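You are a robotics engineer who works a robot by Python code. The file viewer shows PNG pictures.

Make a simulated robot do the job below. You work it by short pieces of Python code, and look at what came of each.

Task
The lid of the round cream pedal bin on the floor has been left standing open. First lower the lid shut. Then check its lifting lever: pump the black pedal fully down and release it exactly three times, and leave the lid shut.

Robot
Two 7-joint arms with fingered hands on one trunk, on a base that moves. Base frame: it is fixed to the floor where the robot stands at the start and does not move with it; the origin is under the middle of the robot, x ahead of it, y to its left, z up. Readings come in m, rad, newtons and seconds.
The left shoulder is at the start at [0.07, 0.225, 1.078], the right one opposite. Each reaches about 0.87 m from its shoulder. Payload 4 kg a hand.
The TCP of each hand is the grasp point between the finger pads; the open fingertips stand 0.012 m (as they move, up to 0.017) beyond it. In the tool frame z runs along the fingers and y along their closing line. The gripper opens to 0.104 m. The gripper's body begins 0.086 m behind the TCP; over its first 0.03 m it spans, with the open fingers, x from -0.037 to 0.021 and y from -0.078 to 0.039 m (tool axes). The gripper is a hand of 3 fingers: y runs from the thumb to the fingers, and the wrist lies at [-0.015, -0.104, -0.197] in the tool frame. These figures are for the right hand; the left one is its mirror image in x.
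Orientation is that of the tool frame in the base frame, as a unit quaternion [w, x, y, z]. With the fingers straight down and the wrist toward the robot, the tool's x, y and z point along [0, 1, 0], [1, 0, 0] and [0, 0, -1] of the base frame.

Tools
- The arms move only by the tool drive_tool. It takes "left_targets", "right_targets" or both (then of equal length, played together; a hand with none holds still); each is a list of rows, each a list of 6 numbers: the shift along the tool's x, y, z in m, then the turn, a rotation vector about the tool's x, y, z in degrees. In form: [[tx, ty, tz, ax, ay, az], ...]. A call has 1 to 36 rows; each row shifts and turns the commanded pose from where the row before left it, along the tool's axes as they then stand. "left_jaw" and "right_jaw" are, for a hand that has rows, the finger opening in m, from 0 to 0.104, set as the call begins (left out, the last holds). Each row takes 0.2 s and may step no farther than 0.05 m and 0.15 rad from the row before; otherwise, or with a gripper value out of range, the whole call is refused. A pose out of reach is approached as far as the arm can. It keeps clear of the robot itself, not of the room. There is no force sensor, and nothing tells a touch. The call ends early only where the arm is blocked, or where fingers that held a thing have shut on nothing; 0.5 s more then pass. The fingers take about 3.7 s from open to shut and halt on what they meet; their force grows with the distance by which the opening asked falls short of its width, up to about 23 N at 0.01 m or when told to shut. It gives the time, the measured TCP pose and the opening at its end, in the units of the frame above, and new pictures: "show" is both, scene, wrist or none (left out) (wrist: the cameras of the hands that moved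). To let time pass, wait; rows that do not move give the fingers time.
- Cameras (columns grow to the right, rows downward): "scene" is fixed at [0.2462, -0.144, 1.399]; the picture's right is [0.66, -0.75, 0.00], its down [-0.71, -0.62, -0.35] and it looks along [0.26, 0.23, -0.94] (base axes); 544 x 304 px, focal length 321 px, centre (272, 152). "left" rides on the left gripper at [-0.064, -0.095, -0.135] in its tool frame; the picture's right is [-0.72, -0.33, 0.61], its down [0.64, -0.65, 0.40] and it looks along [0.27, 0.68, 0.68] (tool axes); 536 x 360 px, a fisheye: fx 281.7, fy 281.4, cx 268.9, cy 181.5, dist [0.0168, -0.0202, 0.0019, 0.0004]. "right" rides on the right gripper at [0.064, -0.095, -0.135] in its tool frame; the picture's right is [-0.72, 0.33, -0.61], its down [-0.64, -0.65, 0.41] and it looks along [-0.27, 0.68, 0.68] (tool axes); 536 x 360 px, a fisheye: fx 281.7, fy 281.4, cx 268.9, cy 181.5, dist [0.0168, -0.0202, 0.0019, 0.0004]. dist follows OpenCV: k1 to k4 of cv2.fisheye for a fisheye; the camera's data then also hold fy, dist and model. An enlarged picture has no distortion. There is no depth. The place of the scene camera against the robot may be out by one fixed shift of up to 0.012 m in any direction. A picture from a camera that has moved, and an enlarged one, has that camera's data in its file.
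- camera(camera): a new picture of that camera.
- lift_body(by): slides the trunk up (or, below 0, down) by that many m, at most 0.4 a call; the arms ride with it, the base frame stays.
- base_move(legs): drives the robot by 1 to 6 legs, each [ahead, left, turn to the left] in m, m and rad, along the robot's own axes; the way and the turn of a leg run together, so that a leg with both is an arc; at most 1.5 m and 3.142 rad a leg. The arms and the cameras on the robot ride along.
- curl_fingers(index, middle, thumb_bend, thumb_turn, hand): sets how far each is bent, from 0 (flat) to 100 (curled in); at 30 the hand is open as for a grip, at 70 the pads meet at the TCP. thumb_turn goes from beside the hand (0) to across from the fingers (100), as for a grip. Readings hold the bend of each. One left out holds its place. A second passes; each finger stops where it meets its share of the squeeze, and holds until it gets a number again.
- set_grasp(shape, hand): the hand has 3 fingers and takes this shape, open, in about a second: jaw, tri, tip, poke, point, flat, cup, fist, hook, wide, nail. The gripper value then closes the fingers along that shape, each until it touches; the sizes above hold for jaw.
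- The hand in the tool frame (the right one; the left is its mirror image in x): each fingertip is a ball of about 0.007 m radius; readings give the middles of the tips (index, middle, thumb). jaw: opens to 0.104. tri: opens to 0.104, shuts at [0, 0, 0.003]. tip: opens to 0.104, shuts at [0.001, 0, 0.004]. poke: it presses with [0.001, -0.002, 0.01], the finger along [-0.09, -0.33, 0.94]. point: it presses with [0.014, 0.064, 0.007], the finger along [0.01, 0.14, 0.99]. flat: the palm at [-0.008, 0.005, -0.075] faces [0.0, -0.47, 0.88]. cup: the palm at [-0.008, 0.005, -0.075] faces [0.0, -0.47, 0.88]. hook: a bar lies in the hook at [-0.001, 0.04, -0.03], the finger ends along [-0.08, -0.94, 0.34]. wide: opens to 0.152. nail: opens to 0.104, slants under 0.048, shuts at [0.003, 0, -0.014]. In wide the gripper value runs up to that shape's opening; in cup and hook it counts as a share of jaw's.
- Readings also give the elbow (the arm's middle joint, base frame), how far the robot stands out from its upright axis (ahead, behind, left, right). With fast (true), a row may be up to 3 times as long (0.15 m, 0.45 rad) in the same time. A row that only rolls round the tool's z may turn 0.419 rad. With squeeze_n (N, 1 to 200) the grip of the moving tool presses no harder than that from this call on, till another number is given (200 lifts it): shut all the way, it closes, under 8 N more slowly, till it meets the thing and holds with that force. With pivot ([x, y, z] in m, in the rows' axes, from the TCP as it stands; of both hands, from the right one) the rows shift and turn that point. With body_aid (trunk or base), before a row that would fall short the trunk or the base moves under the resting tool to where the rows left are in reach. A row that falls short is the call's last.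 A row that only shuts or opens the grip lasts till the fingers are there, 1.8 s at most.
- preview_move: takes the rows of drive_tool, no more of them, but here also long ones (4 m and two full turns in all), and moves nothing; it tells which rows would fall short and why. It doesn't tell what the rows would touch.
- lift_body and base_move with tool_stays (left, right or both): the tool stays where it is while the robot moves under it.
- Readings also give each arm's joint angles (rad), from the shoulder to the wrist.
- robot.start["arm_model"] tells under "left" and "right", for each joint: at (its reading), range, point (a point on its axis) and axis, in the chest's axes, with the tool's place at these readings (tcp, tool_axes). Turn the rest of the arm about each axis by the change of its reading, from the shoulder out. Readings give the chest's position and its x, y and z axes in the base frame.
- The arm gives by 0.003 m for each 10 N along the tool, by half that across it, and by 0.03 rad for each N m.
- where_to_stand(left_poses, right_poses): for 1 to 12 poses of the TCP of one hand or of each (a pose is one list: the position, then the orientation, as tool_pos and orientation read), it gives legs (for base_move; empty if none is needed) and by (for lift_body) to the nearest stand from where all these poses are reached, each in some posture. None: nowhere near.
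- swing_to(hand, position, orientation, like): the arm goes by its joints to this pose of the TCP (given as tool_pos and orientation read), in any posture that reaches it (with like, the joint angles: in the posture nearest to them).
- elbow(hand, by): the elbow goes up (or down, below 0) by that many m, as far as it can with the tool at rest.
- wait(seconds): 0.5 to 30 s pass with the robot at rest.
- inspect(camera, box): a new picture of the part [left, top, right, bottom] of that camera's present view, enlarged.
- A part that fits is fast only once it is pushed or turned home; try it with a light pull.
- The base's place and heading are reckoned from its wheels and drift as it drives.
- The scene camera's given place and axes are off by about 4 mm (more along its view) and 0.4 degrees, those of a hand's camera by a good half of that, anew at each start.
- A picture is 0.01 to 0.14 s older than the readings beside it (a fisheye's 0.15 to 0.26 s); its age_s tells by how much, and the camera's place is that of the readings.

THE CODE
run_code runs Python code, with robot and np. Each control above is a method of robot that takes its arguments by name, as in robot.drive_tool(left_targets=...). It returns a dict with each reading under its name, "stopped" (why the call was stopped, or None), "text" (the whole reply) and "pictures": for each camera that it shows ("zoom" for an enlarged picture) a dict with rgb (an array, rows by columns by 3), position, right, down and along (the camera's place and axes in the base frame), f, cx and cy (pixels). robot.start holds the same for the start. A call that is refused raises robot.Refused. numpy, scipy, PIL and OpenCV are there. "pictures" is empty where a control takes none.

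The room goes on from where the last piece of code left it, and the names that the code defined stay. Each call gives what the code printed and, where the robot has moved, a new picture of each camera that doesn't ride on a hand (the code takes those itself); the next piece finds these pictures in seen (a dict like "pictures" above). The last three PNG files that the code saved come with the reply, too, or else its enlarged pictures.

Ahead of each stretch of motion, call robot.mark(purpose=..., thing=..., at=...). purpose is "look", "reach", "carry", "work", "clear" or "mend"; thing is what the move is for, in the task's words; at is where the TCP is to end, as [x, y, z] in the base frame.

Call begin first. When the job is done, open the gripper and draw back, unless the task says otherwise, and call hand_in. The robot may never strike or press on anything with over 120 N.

Request:
begin()

```text
The code runs in /workdir/runs/start0.
time_s: 0.0
left_tool_pos: [0.4118, 0.162, 0.7947]
left_orientation: [-0.001, 0.707, 0.707, 0.0]
left_finger_gap: 0.1038
left_shape: jaw
left_bend: [30.0, 30.0, 30.0, 97.0]
left_fingertips: [[-0.0059, 0.0576, 0.0027], [0.0119, 0.0587, 0.0031], [-0.0001, -0.0592, 0.0018]]
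left_joint angles: [-0.012, 0.079, -0.23, 2.512, -0.08, -1.854, 0.206]
left_elbow: [0.0958, 0.2437, 0.7592]
right_tool_pos: [0.5368, -0.2579, 0.8019]
right_orientation: [0.0, 0.707, 0.707, -0.002]
right_finger_gap: 0.1037
right_shape: jaw
right_bend: [30.0, 30.0, 30.0, 97.0]
right_fingertips: [[0.0062, 0.058, 0.0034], [-0.0112, 0.0585, 0.0039], [-0.0004, -0.06, 0.0023]]
right_joint angles: [0.312, 0.815, -0.243, 2.114, 0.588, -1.504, 0.63]
right_elbow: [0.1908, -0.4457, 0.8762]
trunk travel left (down, up): [-0.493, 0.447]
robot x, y, heading: [-0.0008, -0.0001, 0.0]
stands out: [0.613, 0.34, 0.303, 0.527]
chest position: [0.0008, -0.001, 1.0794]
chest axes: [[1.0, 0.0, -0.0017], [0.0, 1.0, 0.0009], [0.0017, -0.0009, 1.0]]
at 0 s; pictures: scene
```

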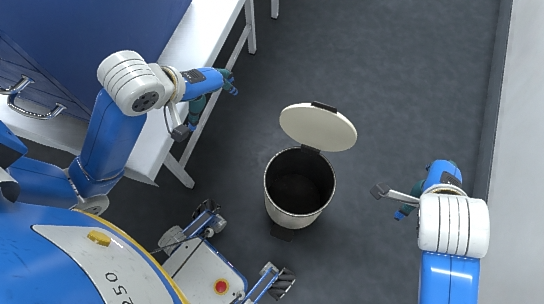

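```python
from PIL import Image
import json
print({k:(v if k not in('pictures','text') else '...') for k,v in robot.start.items()})
def save(p,name,scale=1):
    im=Image.fromarray(p['rgb'])
    if scale!=1: im=im.resize((int(im.width*scale),int(im.height*scale)),Image.LANCZOS)
    im.save(name)
def info(p): return {k:v for k,v in p.items() if k!='rgb'}
s=robot.camera(camera='scene')['pictures']['scene']
print(info(s))
save(s,'s.png',2.5)
z=robot.inspect(camera='scene',box=[230,90,390,250])['pictures']['zoom']
print(info(z),z['rgb'].shape)
save(z,'z.png')
```

```text
{'stopped': None, 'text': '...', 'time_s': 0.0, 'left_tool_pos': [0.4118, 0.162, 0.7947], 'left_orientation': [-0.001, 0.707, 0.707, 0.0], 'left_finger_gap': 0.1038, 'left_shape': 'jaw', 'left_bend': [30.0, 30.0, 30.0, 97.0], 'left_fingertips': [[-0.0059, 0.0576, 0.0027], [0.0119, 0.0587, 0.0031], [-0.0001, -0.0592, 0.0018]], 'left_joint angles': [-0.012, 0.079, -0.23, 2.512, -0.08, -1.854, 0.206], 'left_elbow': [0.0958, 0.2437, 0.7592], 'right_tool_pos': [0.5368, -0.2579, 0.8019], 'right_orientation': [0.0, 0.707, 0.707, -0.002], 'right_finger_gap': 0.1037, 'right_shape': 'jaw', 'right_bend': [30.0, 30.0, 30.0, 97.0], 'right_fingertips': [[0.0062, 0.058, 0.0034], [-0.0112, 0.0585, 0.0039], [-0.0004, -0.06, 0.0023]], 'right_joint angles': [0.312, 0.815, -0.243, 2.114, 0.588, -1.504, 0.63], 'right_elbow': [0.1908, -0.4457, 0.8762], 'trunk travel left (down, up)': [-0.493, 0.447], 'robot x, y, heading': [-0.0008, -0.0001, 0.0], 'stands out': [0.613, 0.34, 0.303, 0.527], 'chest position': [0.0008, -0.001, 1.0794], 'chest axes': [[1.0, 0.0, -0.0017], [0.0, 1.0, 0.0009], [0.0017, -0.0009, 1.0]], 'pictures': '...', 'arm_model': {'left': {'at': [-0.01134, 0.07924, -0.23021, 2.5124, -0.07959, -1.85389, 0.2056], 'range':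 [[-1.15192, 2.96706], [-0.40143, 2.56563], [-2.56563, 2.56563], [0.03491, 2.51327], [-2.86234, 2.86234], [-2.00713, 2.00713], [-3.00197, 3.00197]], 'point': [[0.0681, 0.1559, 0.0009], [0.0679, 0.2259, 0.0008], [0.067, 0.2334, -0.0949], [0.0941, 0.2442, -0.319], [0.1771, 0.2202, -0.2564], [0.3035, 0.1777, -0.0844], [0.3367, 0.1777, -0.1283]], 'axis': [[0.0005, -0.9556, -0.2947], [1.0, 0.0034, -0.0092], [0.0094, -0.0783, 0.9969], [-0.2256, -0.9714, -0.0742], [-0.5809, 0.1952, -0.7902], [-0.1627, -0.9791, -0.1223], [-0.6035, 0.0007, 0.7974]], 'slides': [False, False, False, False, False, False, False], 'tcp': [0.4083, 0.1624, -0.2814], 'tool_axes': [[-0.0001, 1.0, -0.0009], [1.0, 0.0001, 0.0021], [0.0021, -0.0009, -1.0]]}, 'right': {'at': [0.31259, 0.81577, -0.24347, 2.11377, 0.58835, -1.5036, 0.63024], 'range': [[-1.15192, 2.96706], [-0.40143, 2.56563], [-2.56563, 2.56563], [0.03491, 2.51327], [-2.86234, 2.86234], [-2.00713, 2.00713], [-3.00197, 3.00197]], 'point': [[0.0681, -0.1541, 0.0011], [0.0745, -0.2238, 0.0021], [0.1003, -0.2926, -0.0597], [0.1893, -0.4454, -0.2004], [0.281, -0.3995, -0.1708], [0.4296, -0.2715, -0.0767], [0.4628, -0.2715, -0.1206]], 'axis': [[-0.0005, -0.9551, 0.2963], [-0.951, -0.0912, -0.2954], [0.2687, -0.7164, -0.6439], [0.0808, -0.6494, 0.7562], [0.683, 0.5886, 0.4325], [0.4701, -0.8074, 0.3565], [0.6036, -0.0006, -0.7973]], 'slides': [False, False, False, False, False, False, False], 'tcp': [0.5345, -0.2565, -0.2737], 'tool_axes': [[-0.0003, 1.0, -0.001], [1.0, 0.0003, 0.0023], [0.0023, -0.001, -1.0]]}}}
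{'position': array([ 0.2462, -0.144 ,  1.399 ]), 'right': array([ 0.6591, -0.7521,  0.    ]), 'down': array([-0.7053, -0.6181, -0.3471]), 'along': array([ 0.2611,  0.2288, -0.9378]), 'f': 320.6, 'cx': 272.0, 'cy': 152.0, 'age_s': 0.031}
{'position': array([ 0.2462, -0.144 ,  1.399 ]), 'right': array([ 0.6591, -0.7521,  0.    ]), 'down': array([-0.7053, -0.6181, -0.3471]), 'along': array([ 0.2611,  0.2288, -0.9378]), 'f': 609.1, 'cx': 199.8, 'cy': 117.8, 'age_s': 0.031} (304, 544, 3)
at 0 s; pictures: s.png, z.png
```

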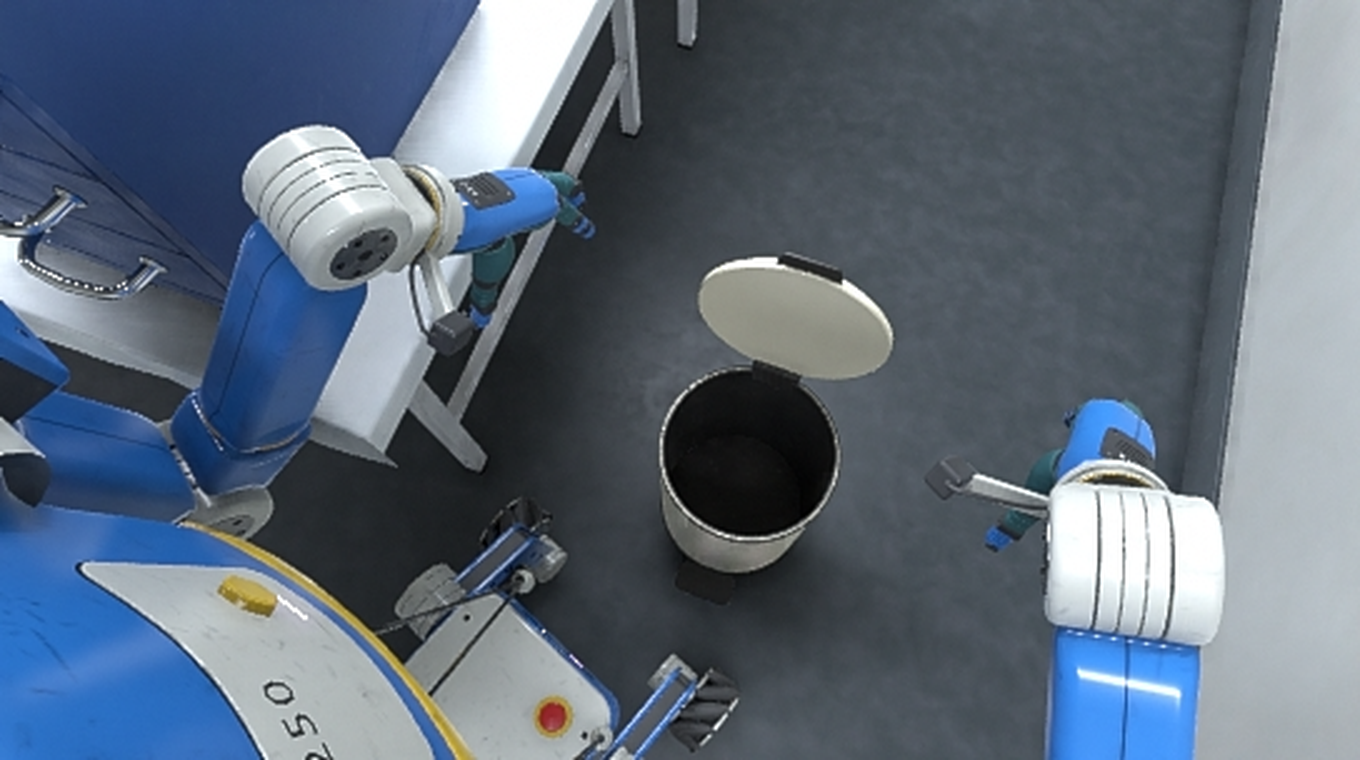

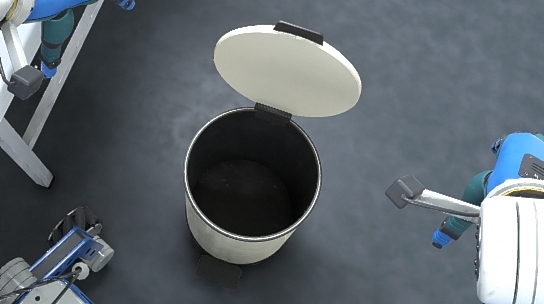

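```python
L0=robot.camera(camera='left')['pictures']['left']
R0=robot.camera(camera='right')['pictures']['right']
print(info(L0));print(info(R0))
save(L0,'l.png',2);save(R0,'r.png',2)
zp=robot.inspect(camera='scene',box=[255,205,327,245])['pictures']['zoom']
print(info(zp))
def gam(p,g=0.5):
    q=dict(p); q['rgb']=(255*(p['rgb']/255.)**g).astype(np.uint8); return q
save(gam(zp),'z.png',2)
```

```text
{'position': array([0.3172, 0.0966, 0.9298]), 'right': array([-0.3282, -0.7183, -0.6134]), 'down': array([-0.6525,  0.6419, -0.4026]), 'along': array([ 0.683 ,  0.2682, -0.6794]), 'f': 281.7, 'cx': 268.9, 'cy': 181.5, 'fy': 281.4, 'dist': array([ 0.0168, -0.0202,  0.0019,  0.0004]), 'model': 'fisheye', 'age_s': 0.236}
{'position': array([ 0.4426, -0.1927,  0.9374]), 'right': array([ 0.3265, -0.7188,  0.6139]), 'down': array([-0.653 , -0.6411, -0.4033]), 'along': array([ 0.6834, -0.2692, -0.6786]), 'f': 281.7, 'cx': 268.9, 'cy': 181.5, 'fy': 281.4, 'dist': array([ 0.0168, -0.0202,  0.0019,  0.0004]), 'model': 'fisheye', 'age_s': 0.191}
{'position': array([ 0.2462, -0.144 ,  1.399 ]), 'right': array([ 0.6591, -0.7521,  0.    ]), 'down': array([-0.7053, -0.6181, -0.3471]), 'along': array([ 0.2611,  0.2288, -0.9378]), 'f': 2422.3, 'cx': 128.4, 'cy': -399.6, 'age_s': 0.031}
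at 0 s; pictures: l.png, r.png, z.png
```

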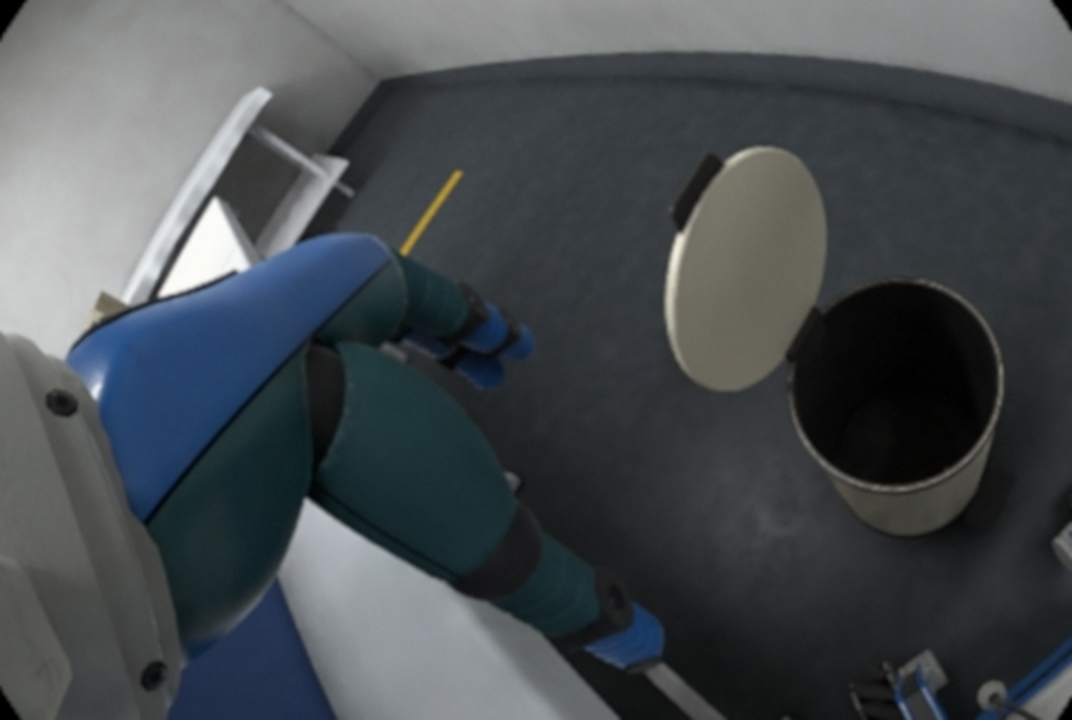

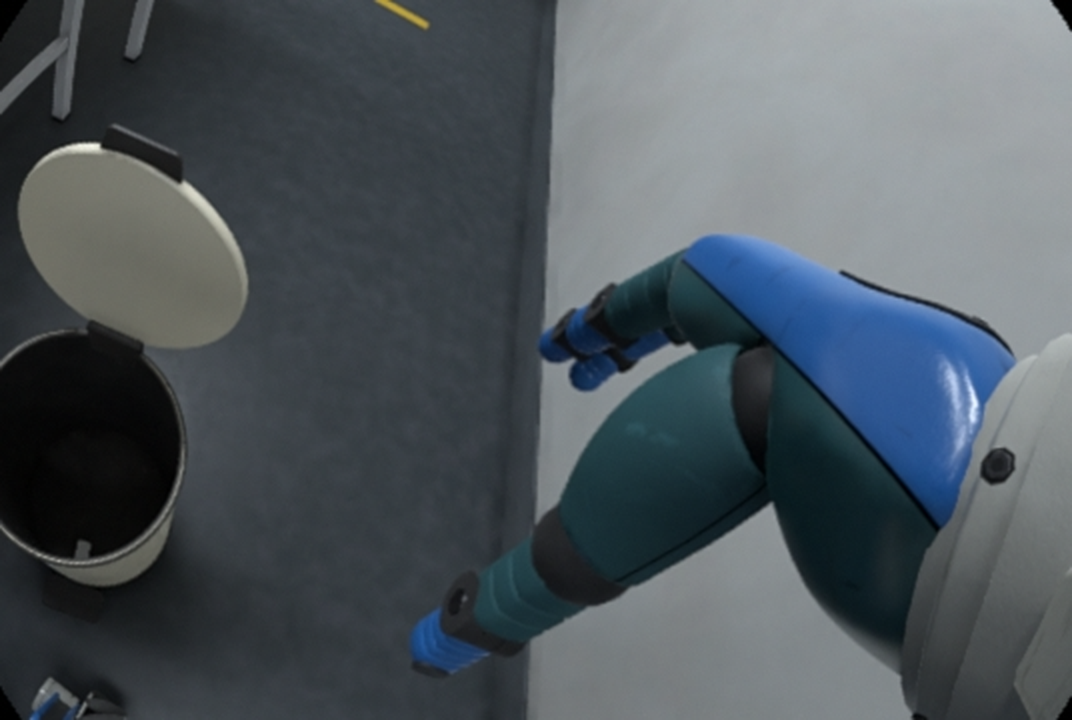

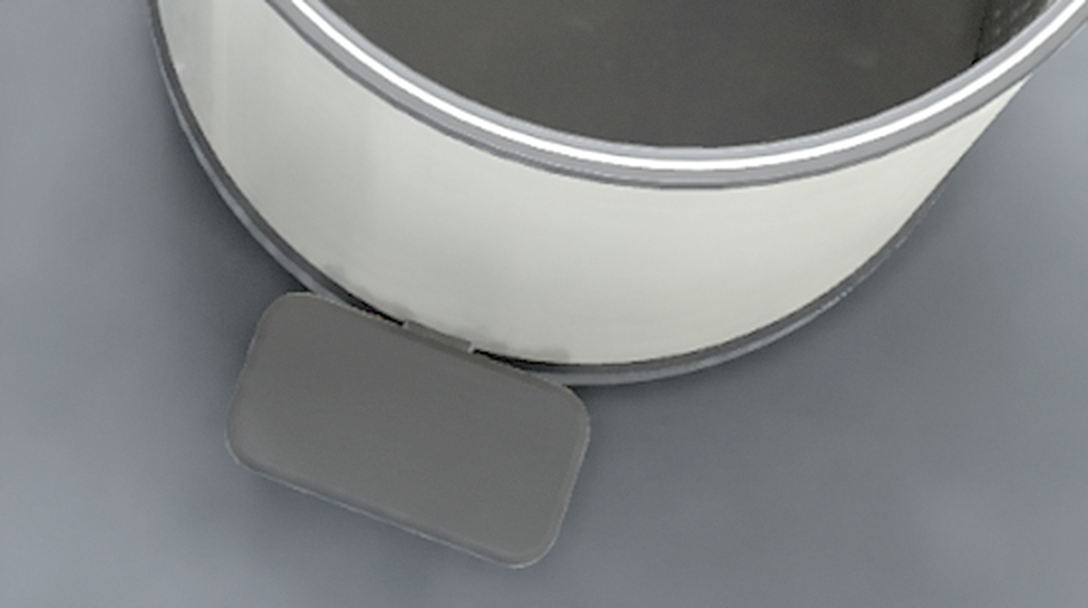

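```python
def zoom(cam,box):
    return robot.inspect(camera=cam,box=box)['pictures']['zoom']
zs=zoom('scene',[270,95,370,160]); zl=zoom('left',[300,60,450,200]); zr=zoom('right',[0,50,140,190])
for n,p in (('a',zs),('b',zl),('c',zr)):
    print(info(p),p['rgb'].shape); save(gam(p,0.6),n+'.png',2)
```

```text
{'position': array([ 0.2462, -0.144 ,  1.399 ]), 'right': array([ 0.6591, -0.7521,  0.    ]), 'down': array([-0.7053, -0.6181, -0.3471]), 'along': array([ 0.2611,  0.2288, -0.9378]), 'f': 1499.4, 'cx': 47.5, 'cy': 266.6, 'age_s': 0.031} (304, 544, 3)
{'position': array([0.3172, 0.0966, 0.9298]), 'right': array([-0.3282, -0.7183, -0.6134]), 'down': array([-0.6525,  0.6419, -0.4026]), 'along': array([ 0.683 ,  0.2682, -0.6794]), 'f': 768.5, 'cx': -85.5, 'cy': 447.0, 'age_s': 0.236} (536, 536, 3)
{'position': array([ 0.4426, -0.1927,  0.9374]), 'right': array([ 0.3265, -0.7188,  0.6139]), 'down': array([-0.653 , -0.6411, -0.4033]), 'along': array([ 0.6834, -0.2692, -0.6786]), 'f': 471.4, 'cx': 767.4, 'cy': 445.0, 'age_s': 0.191} (536, 536, 3)
at 0 s; pictures: a.png, b.png, c.png
```

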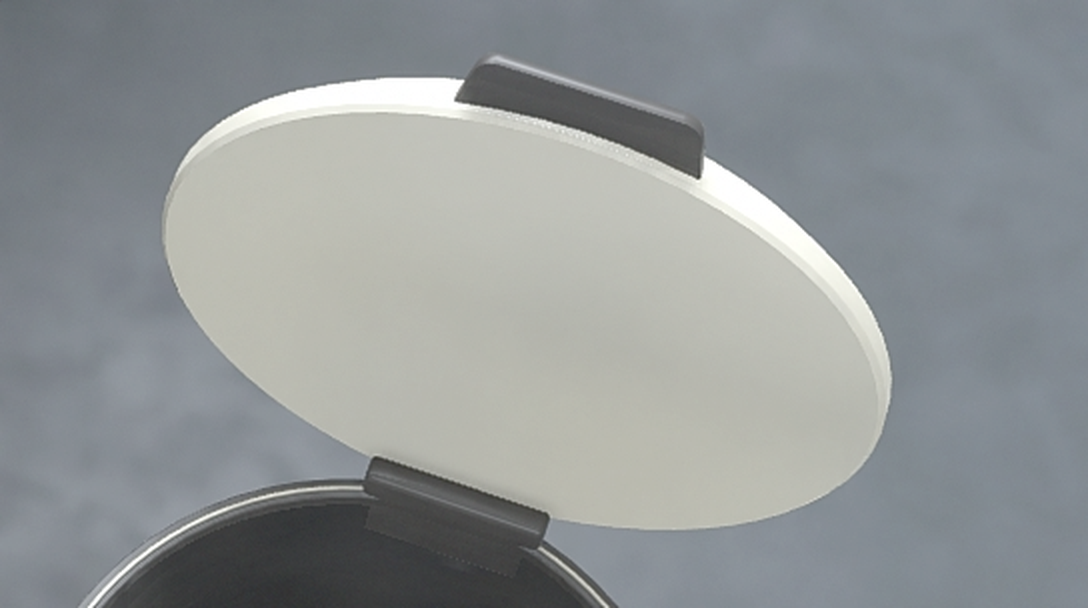

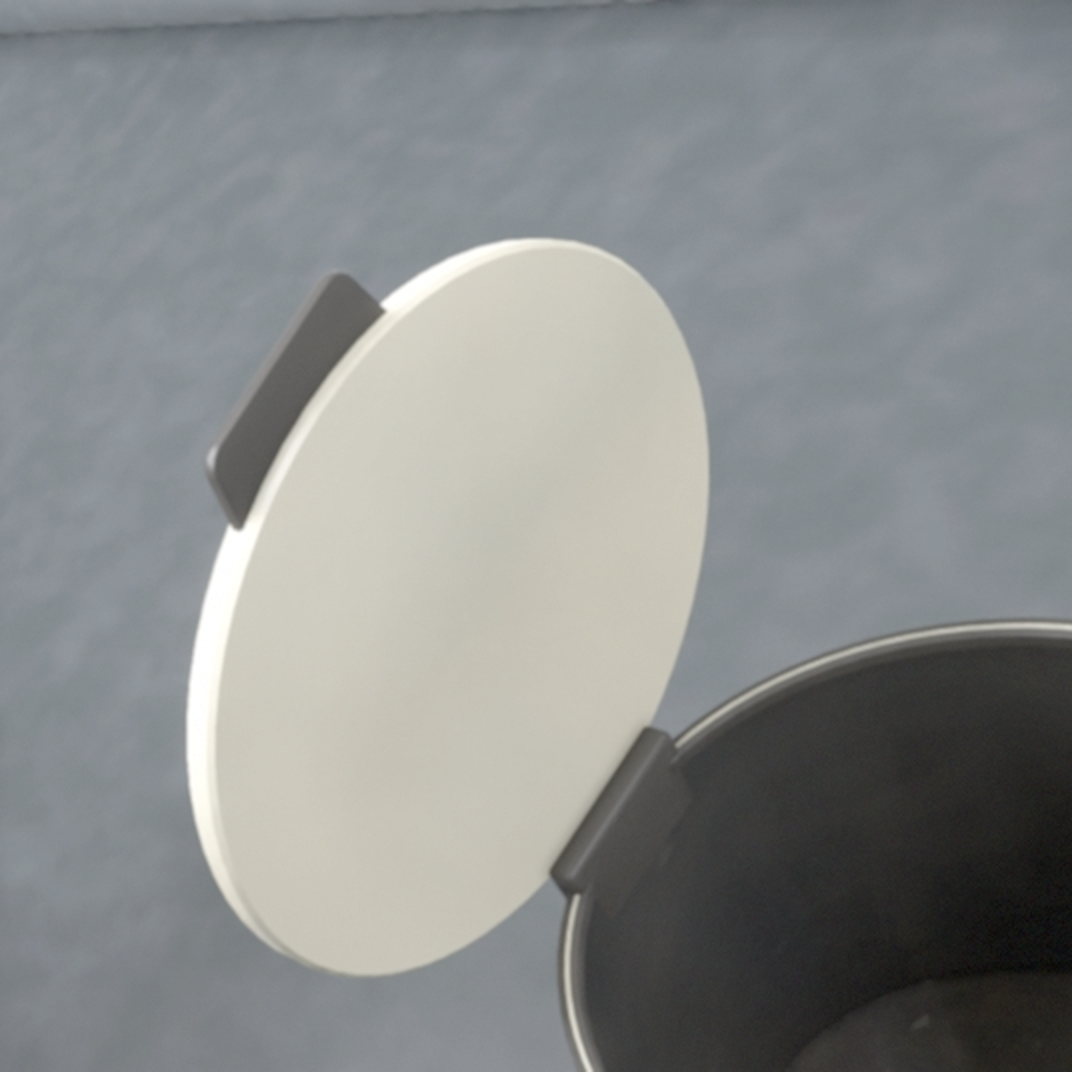

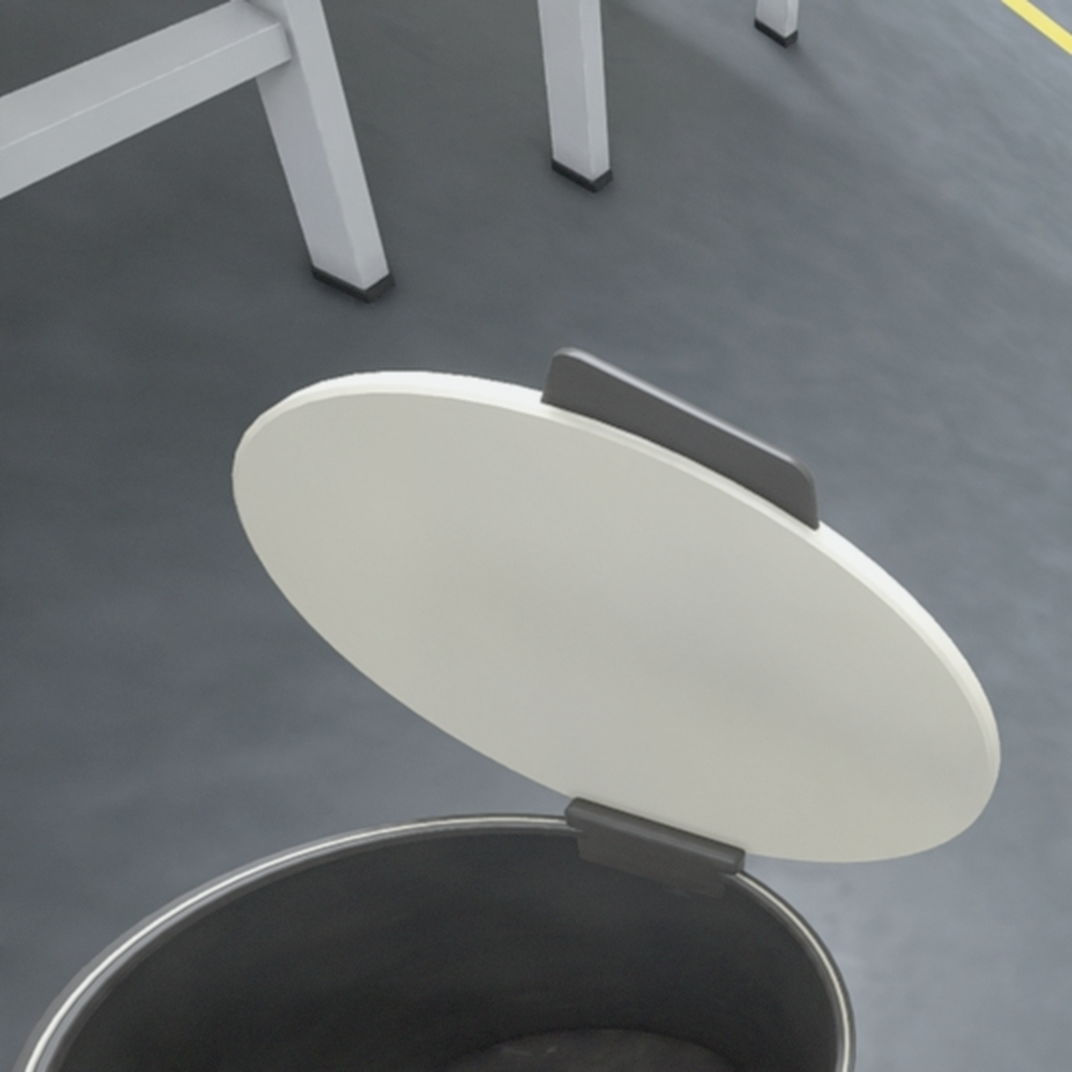

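```python
np.set_printoptions(precision=4,suppress=True)
def ray(p,u,v,sc=2):
    u=(u+0.5)/sc-0.5; v=(v+0.5)/sc-0.5
    d=p['along']+p['right']*(u-p['cx'])/p['f']+p['down']*(v-p['cy'])/p['f']
    return np.array(p['position']),d/np.linalg.norm(d)
def tri(rs):
    A=np.zeros((3,3));b=np.zeros(3)
    for o,d in rs:
        M=np.eye(3)-np.outer(d,d);A+=M;b+=M@o
    x=np.linalg.solve(A,b)
    return x,[round(float(np.linalg.norm(np.cross(x-o,d))),4) for o,d in rs]
def onz(r,z): o,d=r; return o+d*(z-o[2])/d[2]
def proj(p,X,sc=2):
    d=np.array(X)-p['position']; zz=d@p['along']
    u=p['cx']+p['f']*(d@p['right'])/zz; v=p['cy']+p['f']*(d@p['down'])/zz
    return np.stack([(u+0.5)*sc-0.5,(v+0.5)*sc-0.5],-1)
pts={'tabbaseL':[(456,100),(240,529),(542,402)],
'tabbaseR':[(701,179),(385,312),(817,528)],
'tabtopL':[(486,56),(208,458),(562,347)],
'tabtopR':[(703,123),(338,270),(808,465)],
'hingeL':[(372,457),(551,873),(572,798)],
'hingeR':[(550,513),(648,726),(745,850)]}
P={}
for k,v in pts.items():
    P[k],e=tri([ray(p,*q) for p,q in zip((zs,zl,zr),v)]); print(k,P[k],e)
zl2=zoom('left',[385,130,535,280]); zr2=zoom('right',[0,220,110,330]); zs2=zoom('scene',[240,140,360,245])
for n,p in (('a',zs2),('b',zl2),('c',zr2)):
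    print(info(p),p['rgb'].shape); save(gam(p,0.5),n+'.png',2)
```

```text
tabbaseL [0.6507 0.0618 0.594 ] [0.0031, 0.0027, 0.002]
tabbaseR [ 0.6787 -0.0094  0.5938] [0.0033, 0.0022, 0.002]
tabtopL [0.6545 0.0572 0.6201] [0.003, 0.0022, 0.0021]
tabtopR [ 0.6792 -0.0033  0.6188] [0.0023, 0.0009, 0.0019]
hingeL [0.6305 0.0502 0.3614] [0.0047, 0.0041, 0.0025]
hingeR [ 0.6569 -0.0131  0.3598] [0.0043, 0.0033, 0.0024]
{'position': array([ 0.2462, -0.144 ,  1.399 ]), 'right': array([ 0.6591, -0.7521,  0.    ]), 'down': array([-0.7053, -0.6181, -0.3471]), 'along': array([ 0.2611,  0.2288, -0.9378]), 'f': 928.2, 'cx': 190.9, 'cy': 34.7, 'age_s': 0.031} (304, 544, 3)
{'position': array([0.3172, 0.0966, 0.9298]), 'right': array([-0.3282, -0.7183, -0.6134]), 'down': array([-0.6525,  0.6419, -0.4026]), 'along': array([ 0.683 ,  0.2682, -0.6794]), 'f': 509.5, 'cx': -223.0, 'cy': 196.8, 'age_s': 0.236} (536, 536, 3)
{'position': array([ 0.4426, -0.1927,  0.9374]), 'right': array([ 0.3265, -0.7188,  0.6139]), 'down': array([-0.653 , -0.6411, -0.4033]), 'along': array([ 0.6834, -0.2692, -0.6786]), 'f': 501.6, 'cx': 854.1, 'cy': -6.9, 'age_s': 0.191} (536, 536, 3)
at 0 s; pictures: a.png, b.png, c.png
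```

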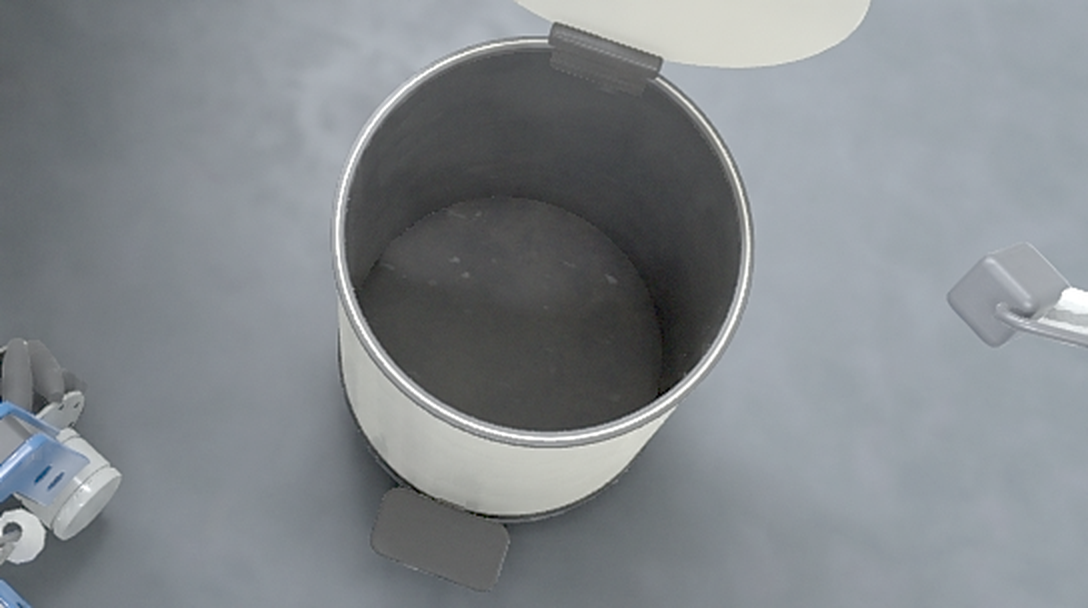

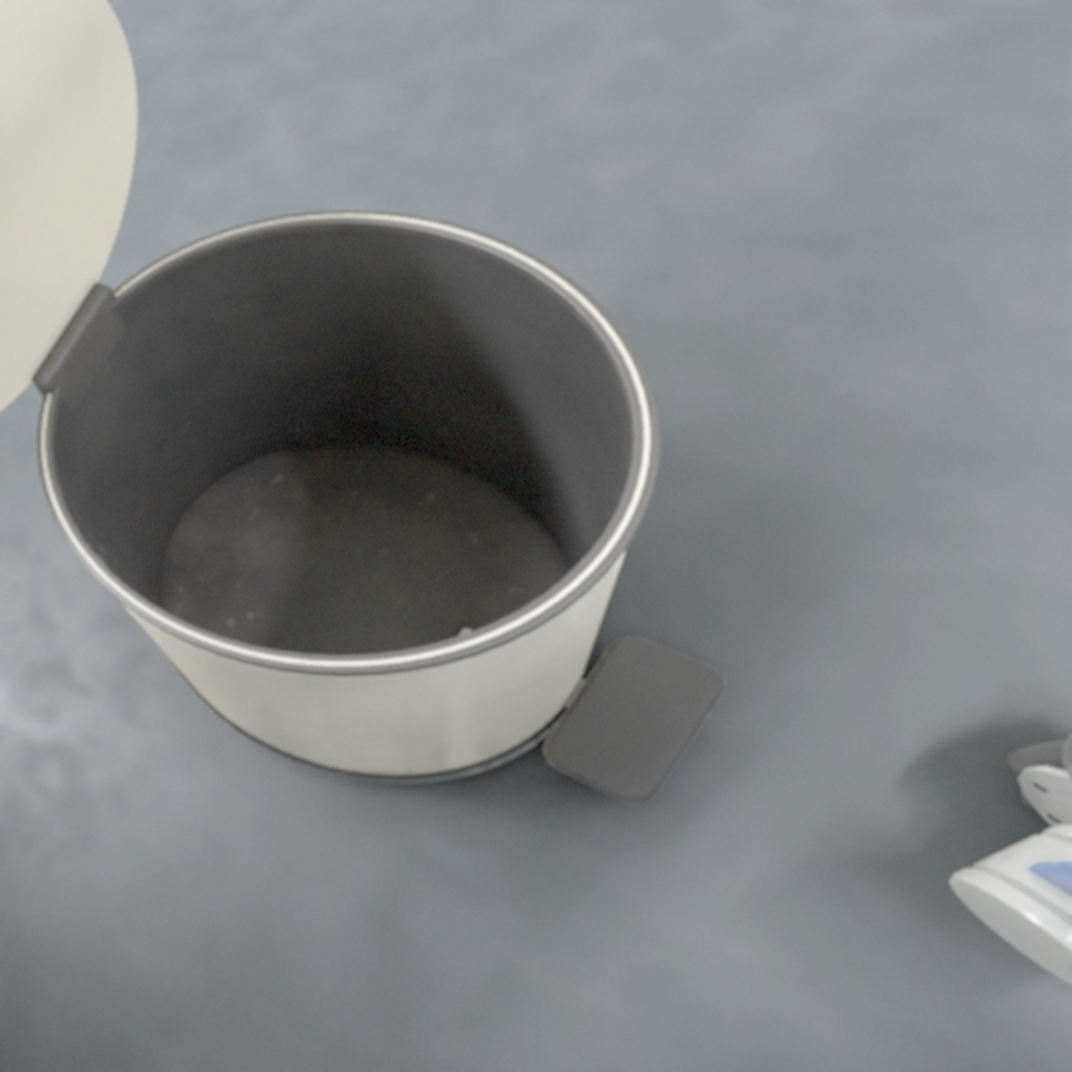

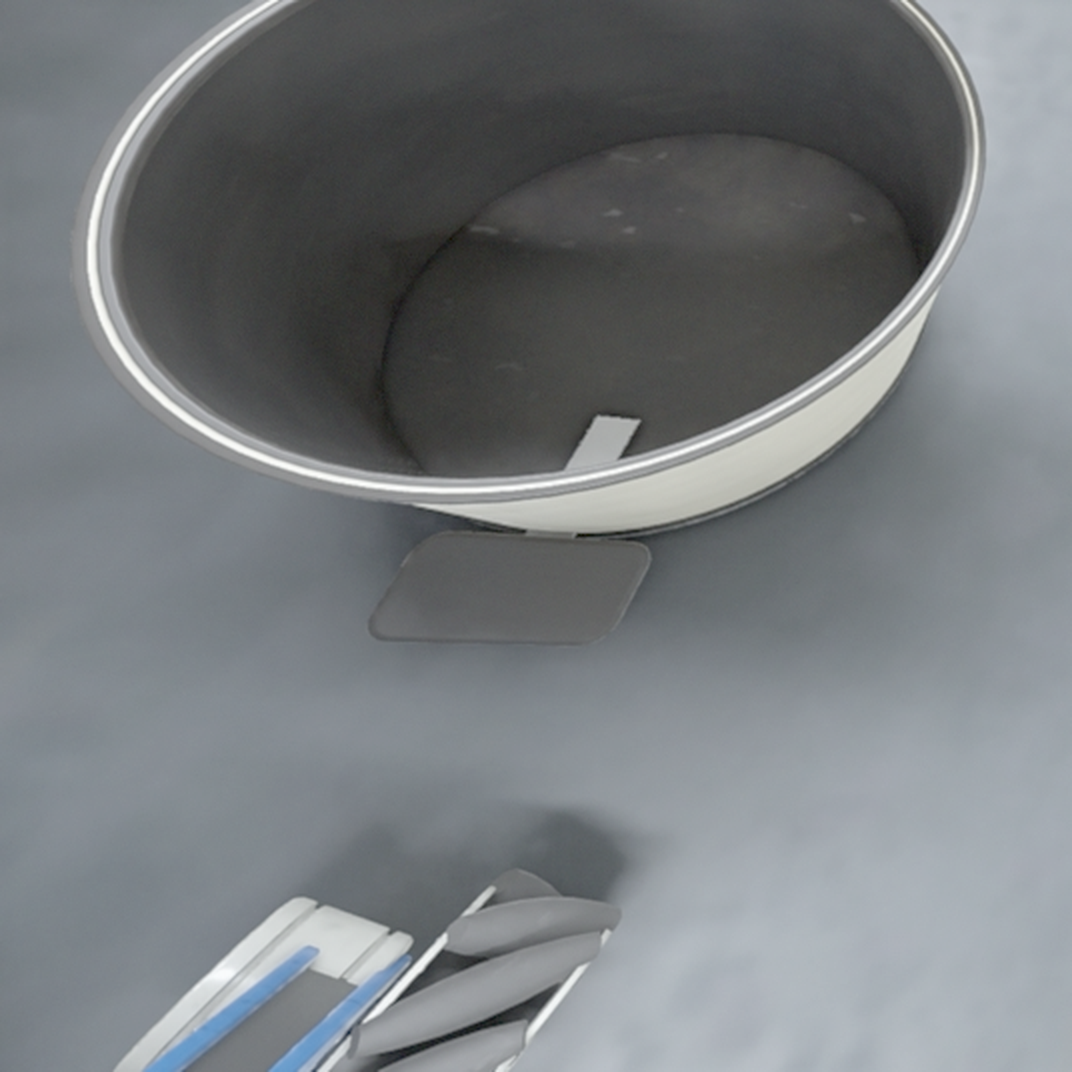

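```python
from scipy.optimize import least_squares
rim=[(zs2,[(341,230),(358,150),(420,76),(510,44),(700,110),(746,230),(728,325),(660,407),(550,438),(440,408),(370,335)]),
(zl2,[(45,440),(130,285),(230,234),(340,217),(480,242),(590,312),(647,430),(610,548),(500,632),(340,664),(200,637),(90,558)]),
(zr2,[(92,250),(130,130),(240,25),(150,388),(300,470),(450,490),(620,470),(800,395),(930,280),(976,150),(945,45)])]
def res(x):
    out=[]
    for p,ps in rim:
        for q in ps:
            X=onz(ray(p,*q),x[2]); out.append(np.hypot(X[0]-x[0],X[1]-x[1])-x[3])
    return np.array(out)
r=least_squares(res,[0.53,-0.02,0.35,0.12]);print(r.x,res(r.x))
rimfit=r.x
# pedal corners (extrapolated sharp)
ped={'innerL':[(272,280),(538,755),(428,531)],'innerR':[(600,393),(622,630),(660,543)],'outerR':[(540,580),(732,674),(600,645)],'outerL':[(216,458),(643,808),(360,640)]}
for k,v in ped.items():
    P[k],e=tri([ray(p,*q) for p,q in zip((zp,zl2,zr2),v)]); print(k,P[k],e, tri([ray(p,*q) for p,q in zip((zl2,zr2),v[1:])]))
lid=[(zs,[(166,230),(200,158),(290,120),(400,113),(560,137),(700,190),(820,280),(878,390),(850,475),(760,520),(640,528),(300,418),(210,335)]),
(zl,[(216,720),(232,600),(300,440),(400,318),(480,262),(560,248),(650,300),(700,400),(708,520),(680,650),(520,902),(440,960),(360,975),(280,935),(230,840)]),
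(zr,[(234,480),(280,415),(400,393),(540,415),(700,472),(850,560),(950,660),(990,760),(950,835),(840,861),(480,750),(330,642),(255,555)])]
def res2(x):
    c=x[:3];yaw,ang,R=x[3:]
    f=np.array([-np.cos(yaw),-np.sin(yaw),0]); n=-f*np.sin(ang)+np.array([0,0,1])*np.cos(ang)
    out=[]
    for p,ps in lid:
        for q in ps:
            o,d=ray(p,*q); X=o+d*((c-o)@n)/(d@n); out.append(np.linalg.norm(X-c)-R)
    return np.array(out)
r=least_squares(res2,[0.65,0.02,0.48,0.38,1.65,0.12]);print(r.x,np.degrees(r.x[3:5]),res2(r.x))
lidfit=r.x
# bottom ring
for p,ps in ((zp,[(160,60),(200,165),(270,260),(640,383),(760,350),(880,262)]),(zl2,[(230,728),(300,765),(400,785),(480,770)]),(zr2,[(620,535),(760,497),(860,428)])):
    print([round(float(np.linalg.norm(onz(ray(p,*q),0.003)[:2]-rimfit[:2])),4) for q in ps])
```

```text
[ 0.5311 -0.0259  0.3446  0.1201] [ 0.0031  0.0028  0.0011 -0.0032 -0.003  -0.0056 -0.0039  0.0009  0.0033
  0.0052  0.004   0.002   0.0039  0.0034  0.0019 -0.001  -0.0025 -0.003
 -0.0036 -0.0039 -0.0033 -0.0019 -0.0006 -0.001  -0.0012 -0.0026 -0.
  0.0006  0.0011  0.0016  0.0012  0.0017  0.0013  0.0011]
innerL [ 0.3958 -0.0279  0.0313] [0.0076, 0.0073, 0.0028] (array([ 0.3991, -0.0299,  0.0363]), [0.0039, 0.0039])
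innerR [ 0.431  -0.1157  0.0318] [0.0063, 0.0056, 0.0027] (array([ 0.4336, -0.1173,  0.0334]), [0.003, 0.003])
outerR [ 0.3839 -0.1335  0.0333] [0.0075, 0.0078, 0.001] (array([ 0.3875, -0.1334,  0.0418]), [0.0038, 0.0038])
outerL [ 0.3501 -0.0465  0.0249] [0.0074, 0.0079, 0.002] (array([ 0.3538, -0.0478,  0.0331]), [0.0041, 0.0041])
[0.6523 0.0213 0.4768 0.3815 1.6534 0.1219] [21.8561 94.7333] [ 0.0044  0.0029 -0.001  -0.0042 -0.0049 -0.004  -0.0045 -0.003   0.0015
  0.005   0.0063  0.0082  0.0054  0.0028  0.0041  0.003   0.0014  0.0017
  0.0004 -0.0029 -0.0032 -0.0036 -0.0061 -0.0083 -0.0035 -0.001   0.0003
  0.0012 -0.0013 -0.0018 -0.0018 -0.0012  0.0011  0.0038  0.0036  0.0025
  0.0022  0.0019 -0.0031 -0.003  -0.0013]
[0.133, 0.1346, 0.1355, 0.1308, 0.1288, 0.1244]
[0.1263, 0.1235, 0.1226, 0.1198]
[0.1269, 0.1286, 0.1284]
at 0 s; pictures: none, as the robot has not moved
```

```python
from scipy.spatial.transform import Rotation as Rot
def camid(p): return tuple(np.round(p['position'],3))
def corr(p,c):
    q=dict(p); Rm=Rot.from_rotvec(c[3:]).as_matrix()
    q['position']=p['position']+c[:3]
    for k in('right','down','along'): q[k]=Rm@p[k]
    return q
cams={camid(zs):0,camid(zl):1,camid(zr):2}
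sig=[[0.007]*3+[0.005]*3,[0.002]*3+[0.004]*3,[0.002]*3+[0.004]*3]
bot=((zp,[(160,60),(200,165),(270,260),(640,383),(760,350),(880,262)]),(zl2,[(300,765),(400,785),(480,770)]),(zr2,[(620,535),(760,497),(860,428)]))
names=['cx','cy','yaw','H','R','Rb','lu','lz','lang','lR','tbu','tbz','tw','ttu','ttz','ttw','hu','hz','hw','piu','piz','pou','poz','pw']
x0=[0.531,-0.026,0.38,0.345,0.12,0.127,0.13,0.477,1.653,0.122,0.143,0.594,0.038,0.146,0.62,0.033,0.12,0.36,0.035,-0.125,0.033,-0.177,0.033,0.047]
def model(x):
    m=dict(zip(names,x)); m['U']=np.array([np.cos(m['yaw']),np.sin(m['yaw']),0]); m['V']=np.array([-np.sin(m['yaw']),np.cos(m['yaw']),0]); m['C']=np.array([m['cx'],m['cy'],0]); return m
Z=np.array([0,0,1.])
def resall(x):
    m=model(x[:len(names)]); cs=x[len(names):].reshape(-1,6)
    W=lambda u,v,z:m['C']+u*m['U']+v*m['V']+z*Z
    cc=lambda p:corr(p,cs[cams[camid(p)]])
    out=[]
    for p,ps in rim:
        for q in ps:
            X=onz(ray(cc(p),*q),m['H']); out.append((np.hypot(X[0]-m['cx'],X[1]-m['cy'])-m['R'])/0.001)
    for p,ps in bot:
        for q in ps:
            X=onz(ray(cc(p),*q),0.003); out.append((np.hypot(X[0]-m['cx'],X[1]-m['cy'])-m['Rb'])/0.002)
    n=m['U']*np.sin(m['lang'])+Z*np.cos(m['lang']); c=W(m['lu'],0,m['lz'])
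    for p,ps in lid:
        for q in ps:
            o,d=ray(cc(p),*q); X=o+d*((c-o)@n)/(d@n); out.append((np.linalg.norm(X-c)-m['lR'])/0.0015)
    K={'tabbaseL':W(m['tbu'],m['tw'],m['tbz']),'tabbaseR':W(m['tbu'],-m['tw'],m['tbz']),'tabtopL':W(m['ttu'],m['ttw'],m['ttz']),'tabtopR':W(m['ttu'],-m['ttw'],m['ttz']),'hingeL':W(m['hu'],m['hw'],m['hz']),'hingeR':W(m['hu'],-m['hw'],m['hz']),
       'innerL':W(m['piu'],m['pw'],m['piz']),'innerR':W(m['piu'],-m['pw'],m['piz']),'outerL':W(m['pou'],m['pw'],m['poz']),'outerR':W(m['pou'],-m['pw'],m['poz'])}
    for D,pp in((pts,(zs,zl,zr)),(ped,(zp,zl2,zr2))):
        for k,v in D.items():
            for p,q in zip(pp,v):
                o,d=ray(cc(p),*q); out+=list(np.cross(K[k]-o,d)/(0.002 if 'top' in k or D is ped else 0.001))
    out+=list((cs/np.array(sig)).ravel())
    return np.array(out)
r=least_squares(resall,np.r_[x0,np.zeros(18)],loss='soft_l1',x_scale=0.01)
cov=np.linalg.inv(r.jac.T@r.jac)
for i,n in enumerate(names): print(n,round(r.x[i],4),round(cov[i,i]**.5,4))
cs=r.x[len(names):].reshape(-1,6);print(cs,np.sqrt(np.mean(r.fun**2)))
M=model(r.x[:len(names)]); xfit=r.x.copy()
sc=corr(s,cs[0])
for n,q,z in [('benchleg',(478,470),0),('benchleg2',(632,135),0),('wall',(1185,470),0),('wall',(1250,0),0),('wheelL',(525,500),0.08),('wheelR',(735,690),0.08),('basefront',(610,700),0.2),('basefront',(520,600),0.2),('benchcorner',(385,450),0.5),('benchcorner',(385,450),0.7)]:
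    print(n,onz(ray(sc,*q,sc=2.5),z))
```

```text
cx 0.5321 0.0029
cy -0.028 0.002
yaw 0.3745 0.0034
H 0.3466 0.0061
R 0.1195 0.0011
Rb 0.1256 0.0022
lu 0.1316 0.0017
lz 0.4759 0.005
lang 1.6507 0.0056
lR 0.1224 0.0012
tbu 0.1446 0.0019
tbz 0.5936 0.004
tw 0.0383 0.0006
ttu 0.1469 0.0025
ttz 0.6193 0.0042
ttw 0.0326 0.0009
hu 0.1221 0.0016
hz 0.3606 0.0063
hw 0.0342 0.0006
piu -0.1257 0.0017
piz 0.042 0.012
pou -0.1751 0.0021
poz 0.0396 0.0121
pw 0.0465 0.0008
[[ 0.0007  0.0013 -0.0034 -0.0039 -0.0065  0.0003]
 [-0.0004 -0.0007  0.0018 -0.0028  0.0039  0.0002]
 [ 0.0004  0.0005 -0.0011  0.0005 -0.0013 -0.0011]] 0.5510999571402792
benchleg [0.2783 0.3518 0.    ]
benchleg2 [ 0.9905  0.632  -0.    ]
wall [ 1.1141 -0.5979  0.    ]
wall [ 2.195  -0.1689  0.    ]
wheelL [0.2925 0.2281 0.08  ]
wheelR [ 0.2966 -0.2223  0.08  ]
basefront [ 0.1679 -0.093   0.2   ]
basefront [0.1805 0.0961 0.2   ]
benchcorner [0.2127 0.272  0.5   ]
benchcorner [0.2204 0.1794 0.7   ]
at 0 s; pictures: none, as the robot has not moved
```

```python
za=zoom('scene',[0,60,260,240]); zb=zoom('left',[60,180,400,360]); zc=zoom('scene',[140,190,320,304])
for n,p in (('a',za),('b',zb),('c',zc)):
    print(info(p),p['rgb'].shape); save(gam(p,0.7),n+'.png',2)
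```

```text
{'position': array([ 0.2462, -0.144 ,  1.399 ]), 'right': array([ 0.6591, -0.7521,  0.    ]), 'down': array([-0.7053, -0.6181, -0.3471]), 'along': array([ 0.2611,  0.2288, -0.9378]), 'f': 541.5, 'cx': 459.4, 'cy': 155.4, 'age_s': 0.031} (304, 544, 3)
{'position': array([0.3172, 0.0966, 0.9298]), 'right': array([-0.3282, -0.7183, -0.6134]), 'down': array([-0.6525,  0.6419, -0.4026]), 'along': array([ 0.683 ,  0.2682, -0.6794]), 'f': 312.7, 'cx': 351.2, 'cy': 118.5, 'age_s': 0.236} (536, 536, 3)
{'position': array([ 0.2462, -0.144 ,  1.399 ]), 'right': array([ 0.6591, -0.7521,  0.    ]), 'down': array([-0.7053, -0.6181, -0.3471]), 'along': array([ 0.2611,  0.2288, -0.9378]), 'f': 854.9, 'cx': 384.0, 'cy': -101.3, 'age_s': 0.031} (304, 544, 3)
at 0 s; pictures: a.png, b.png, c.png
```

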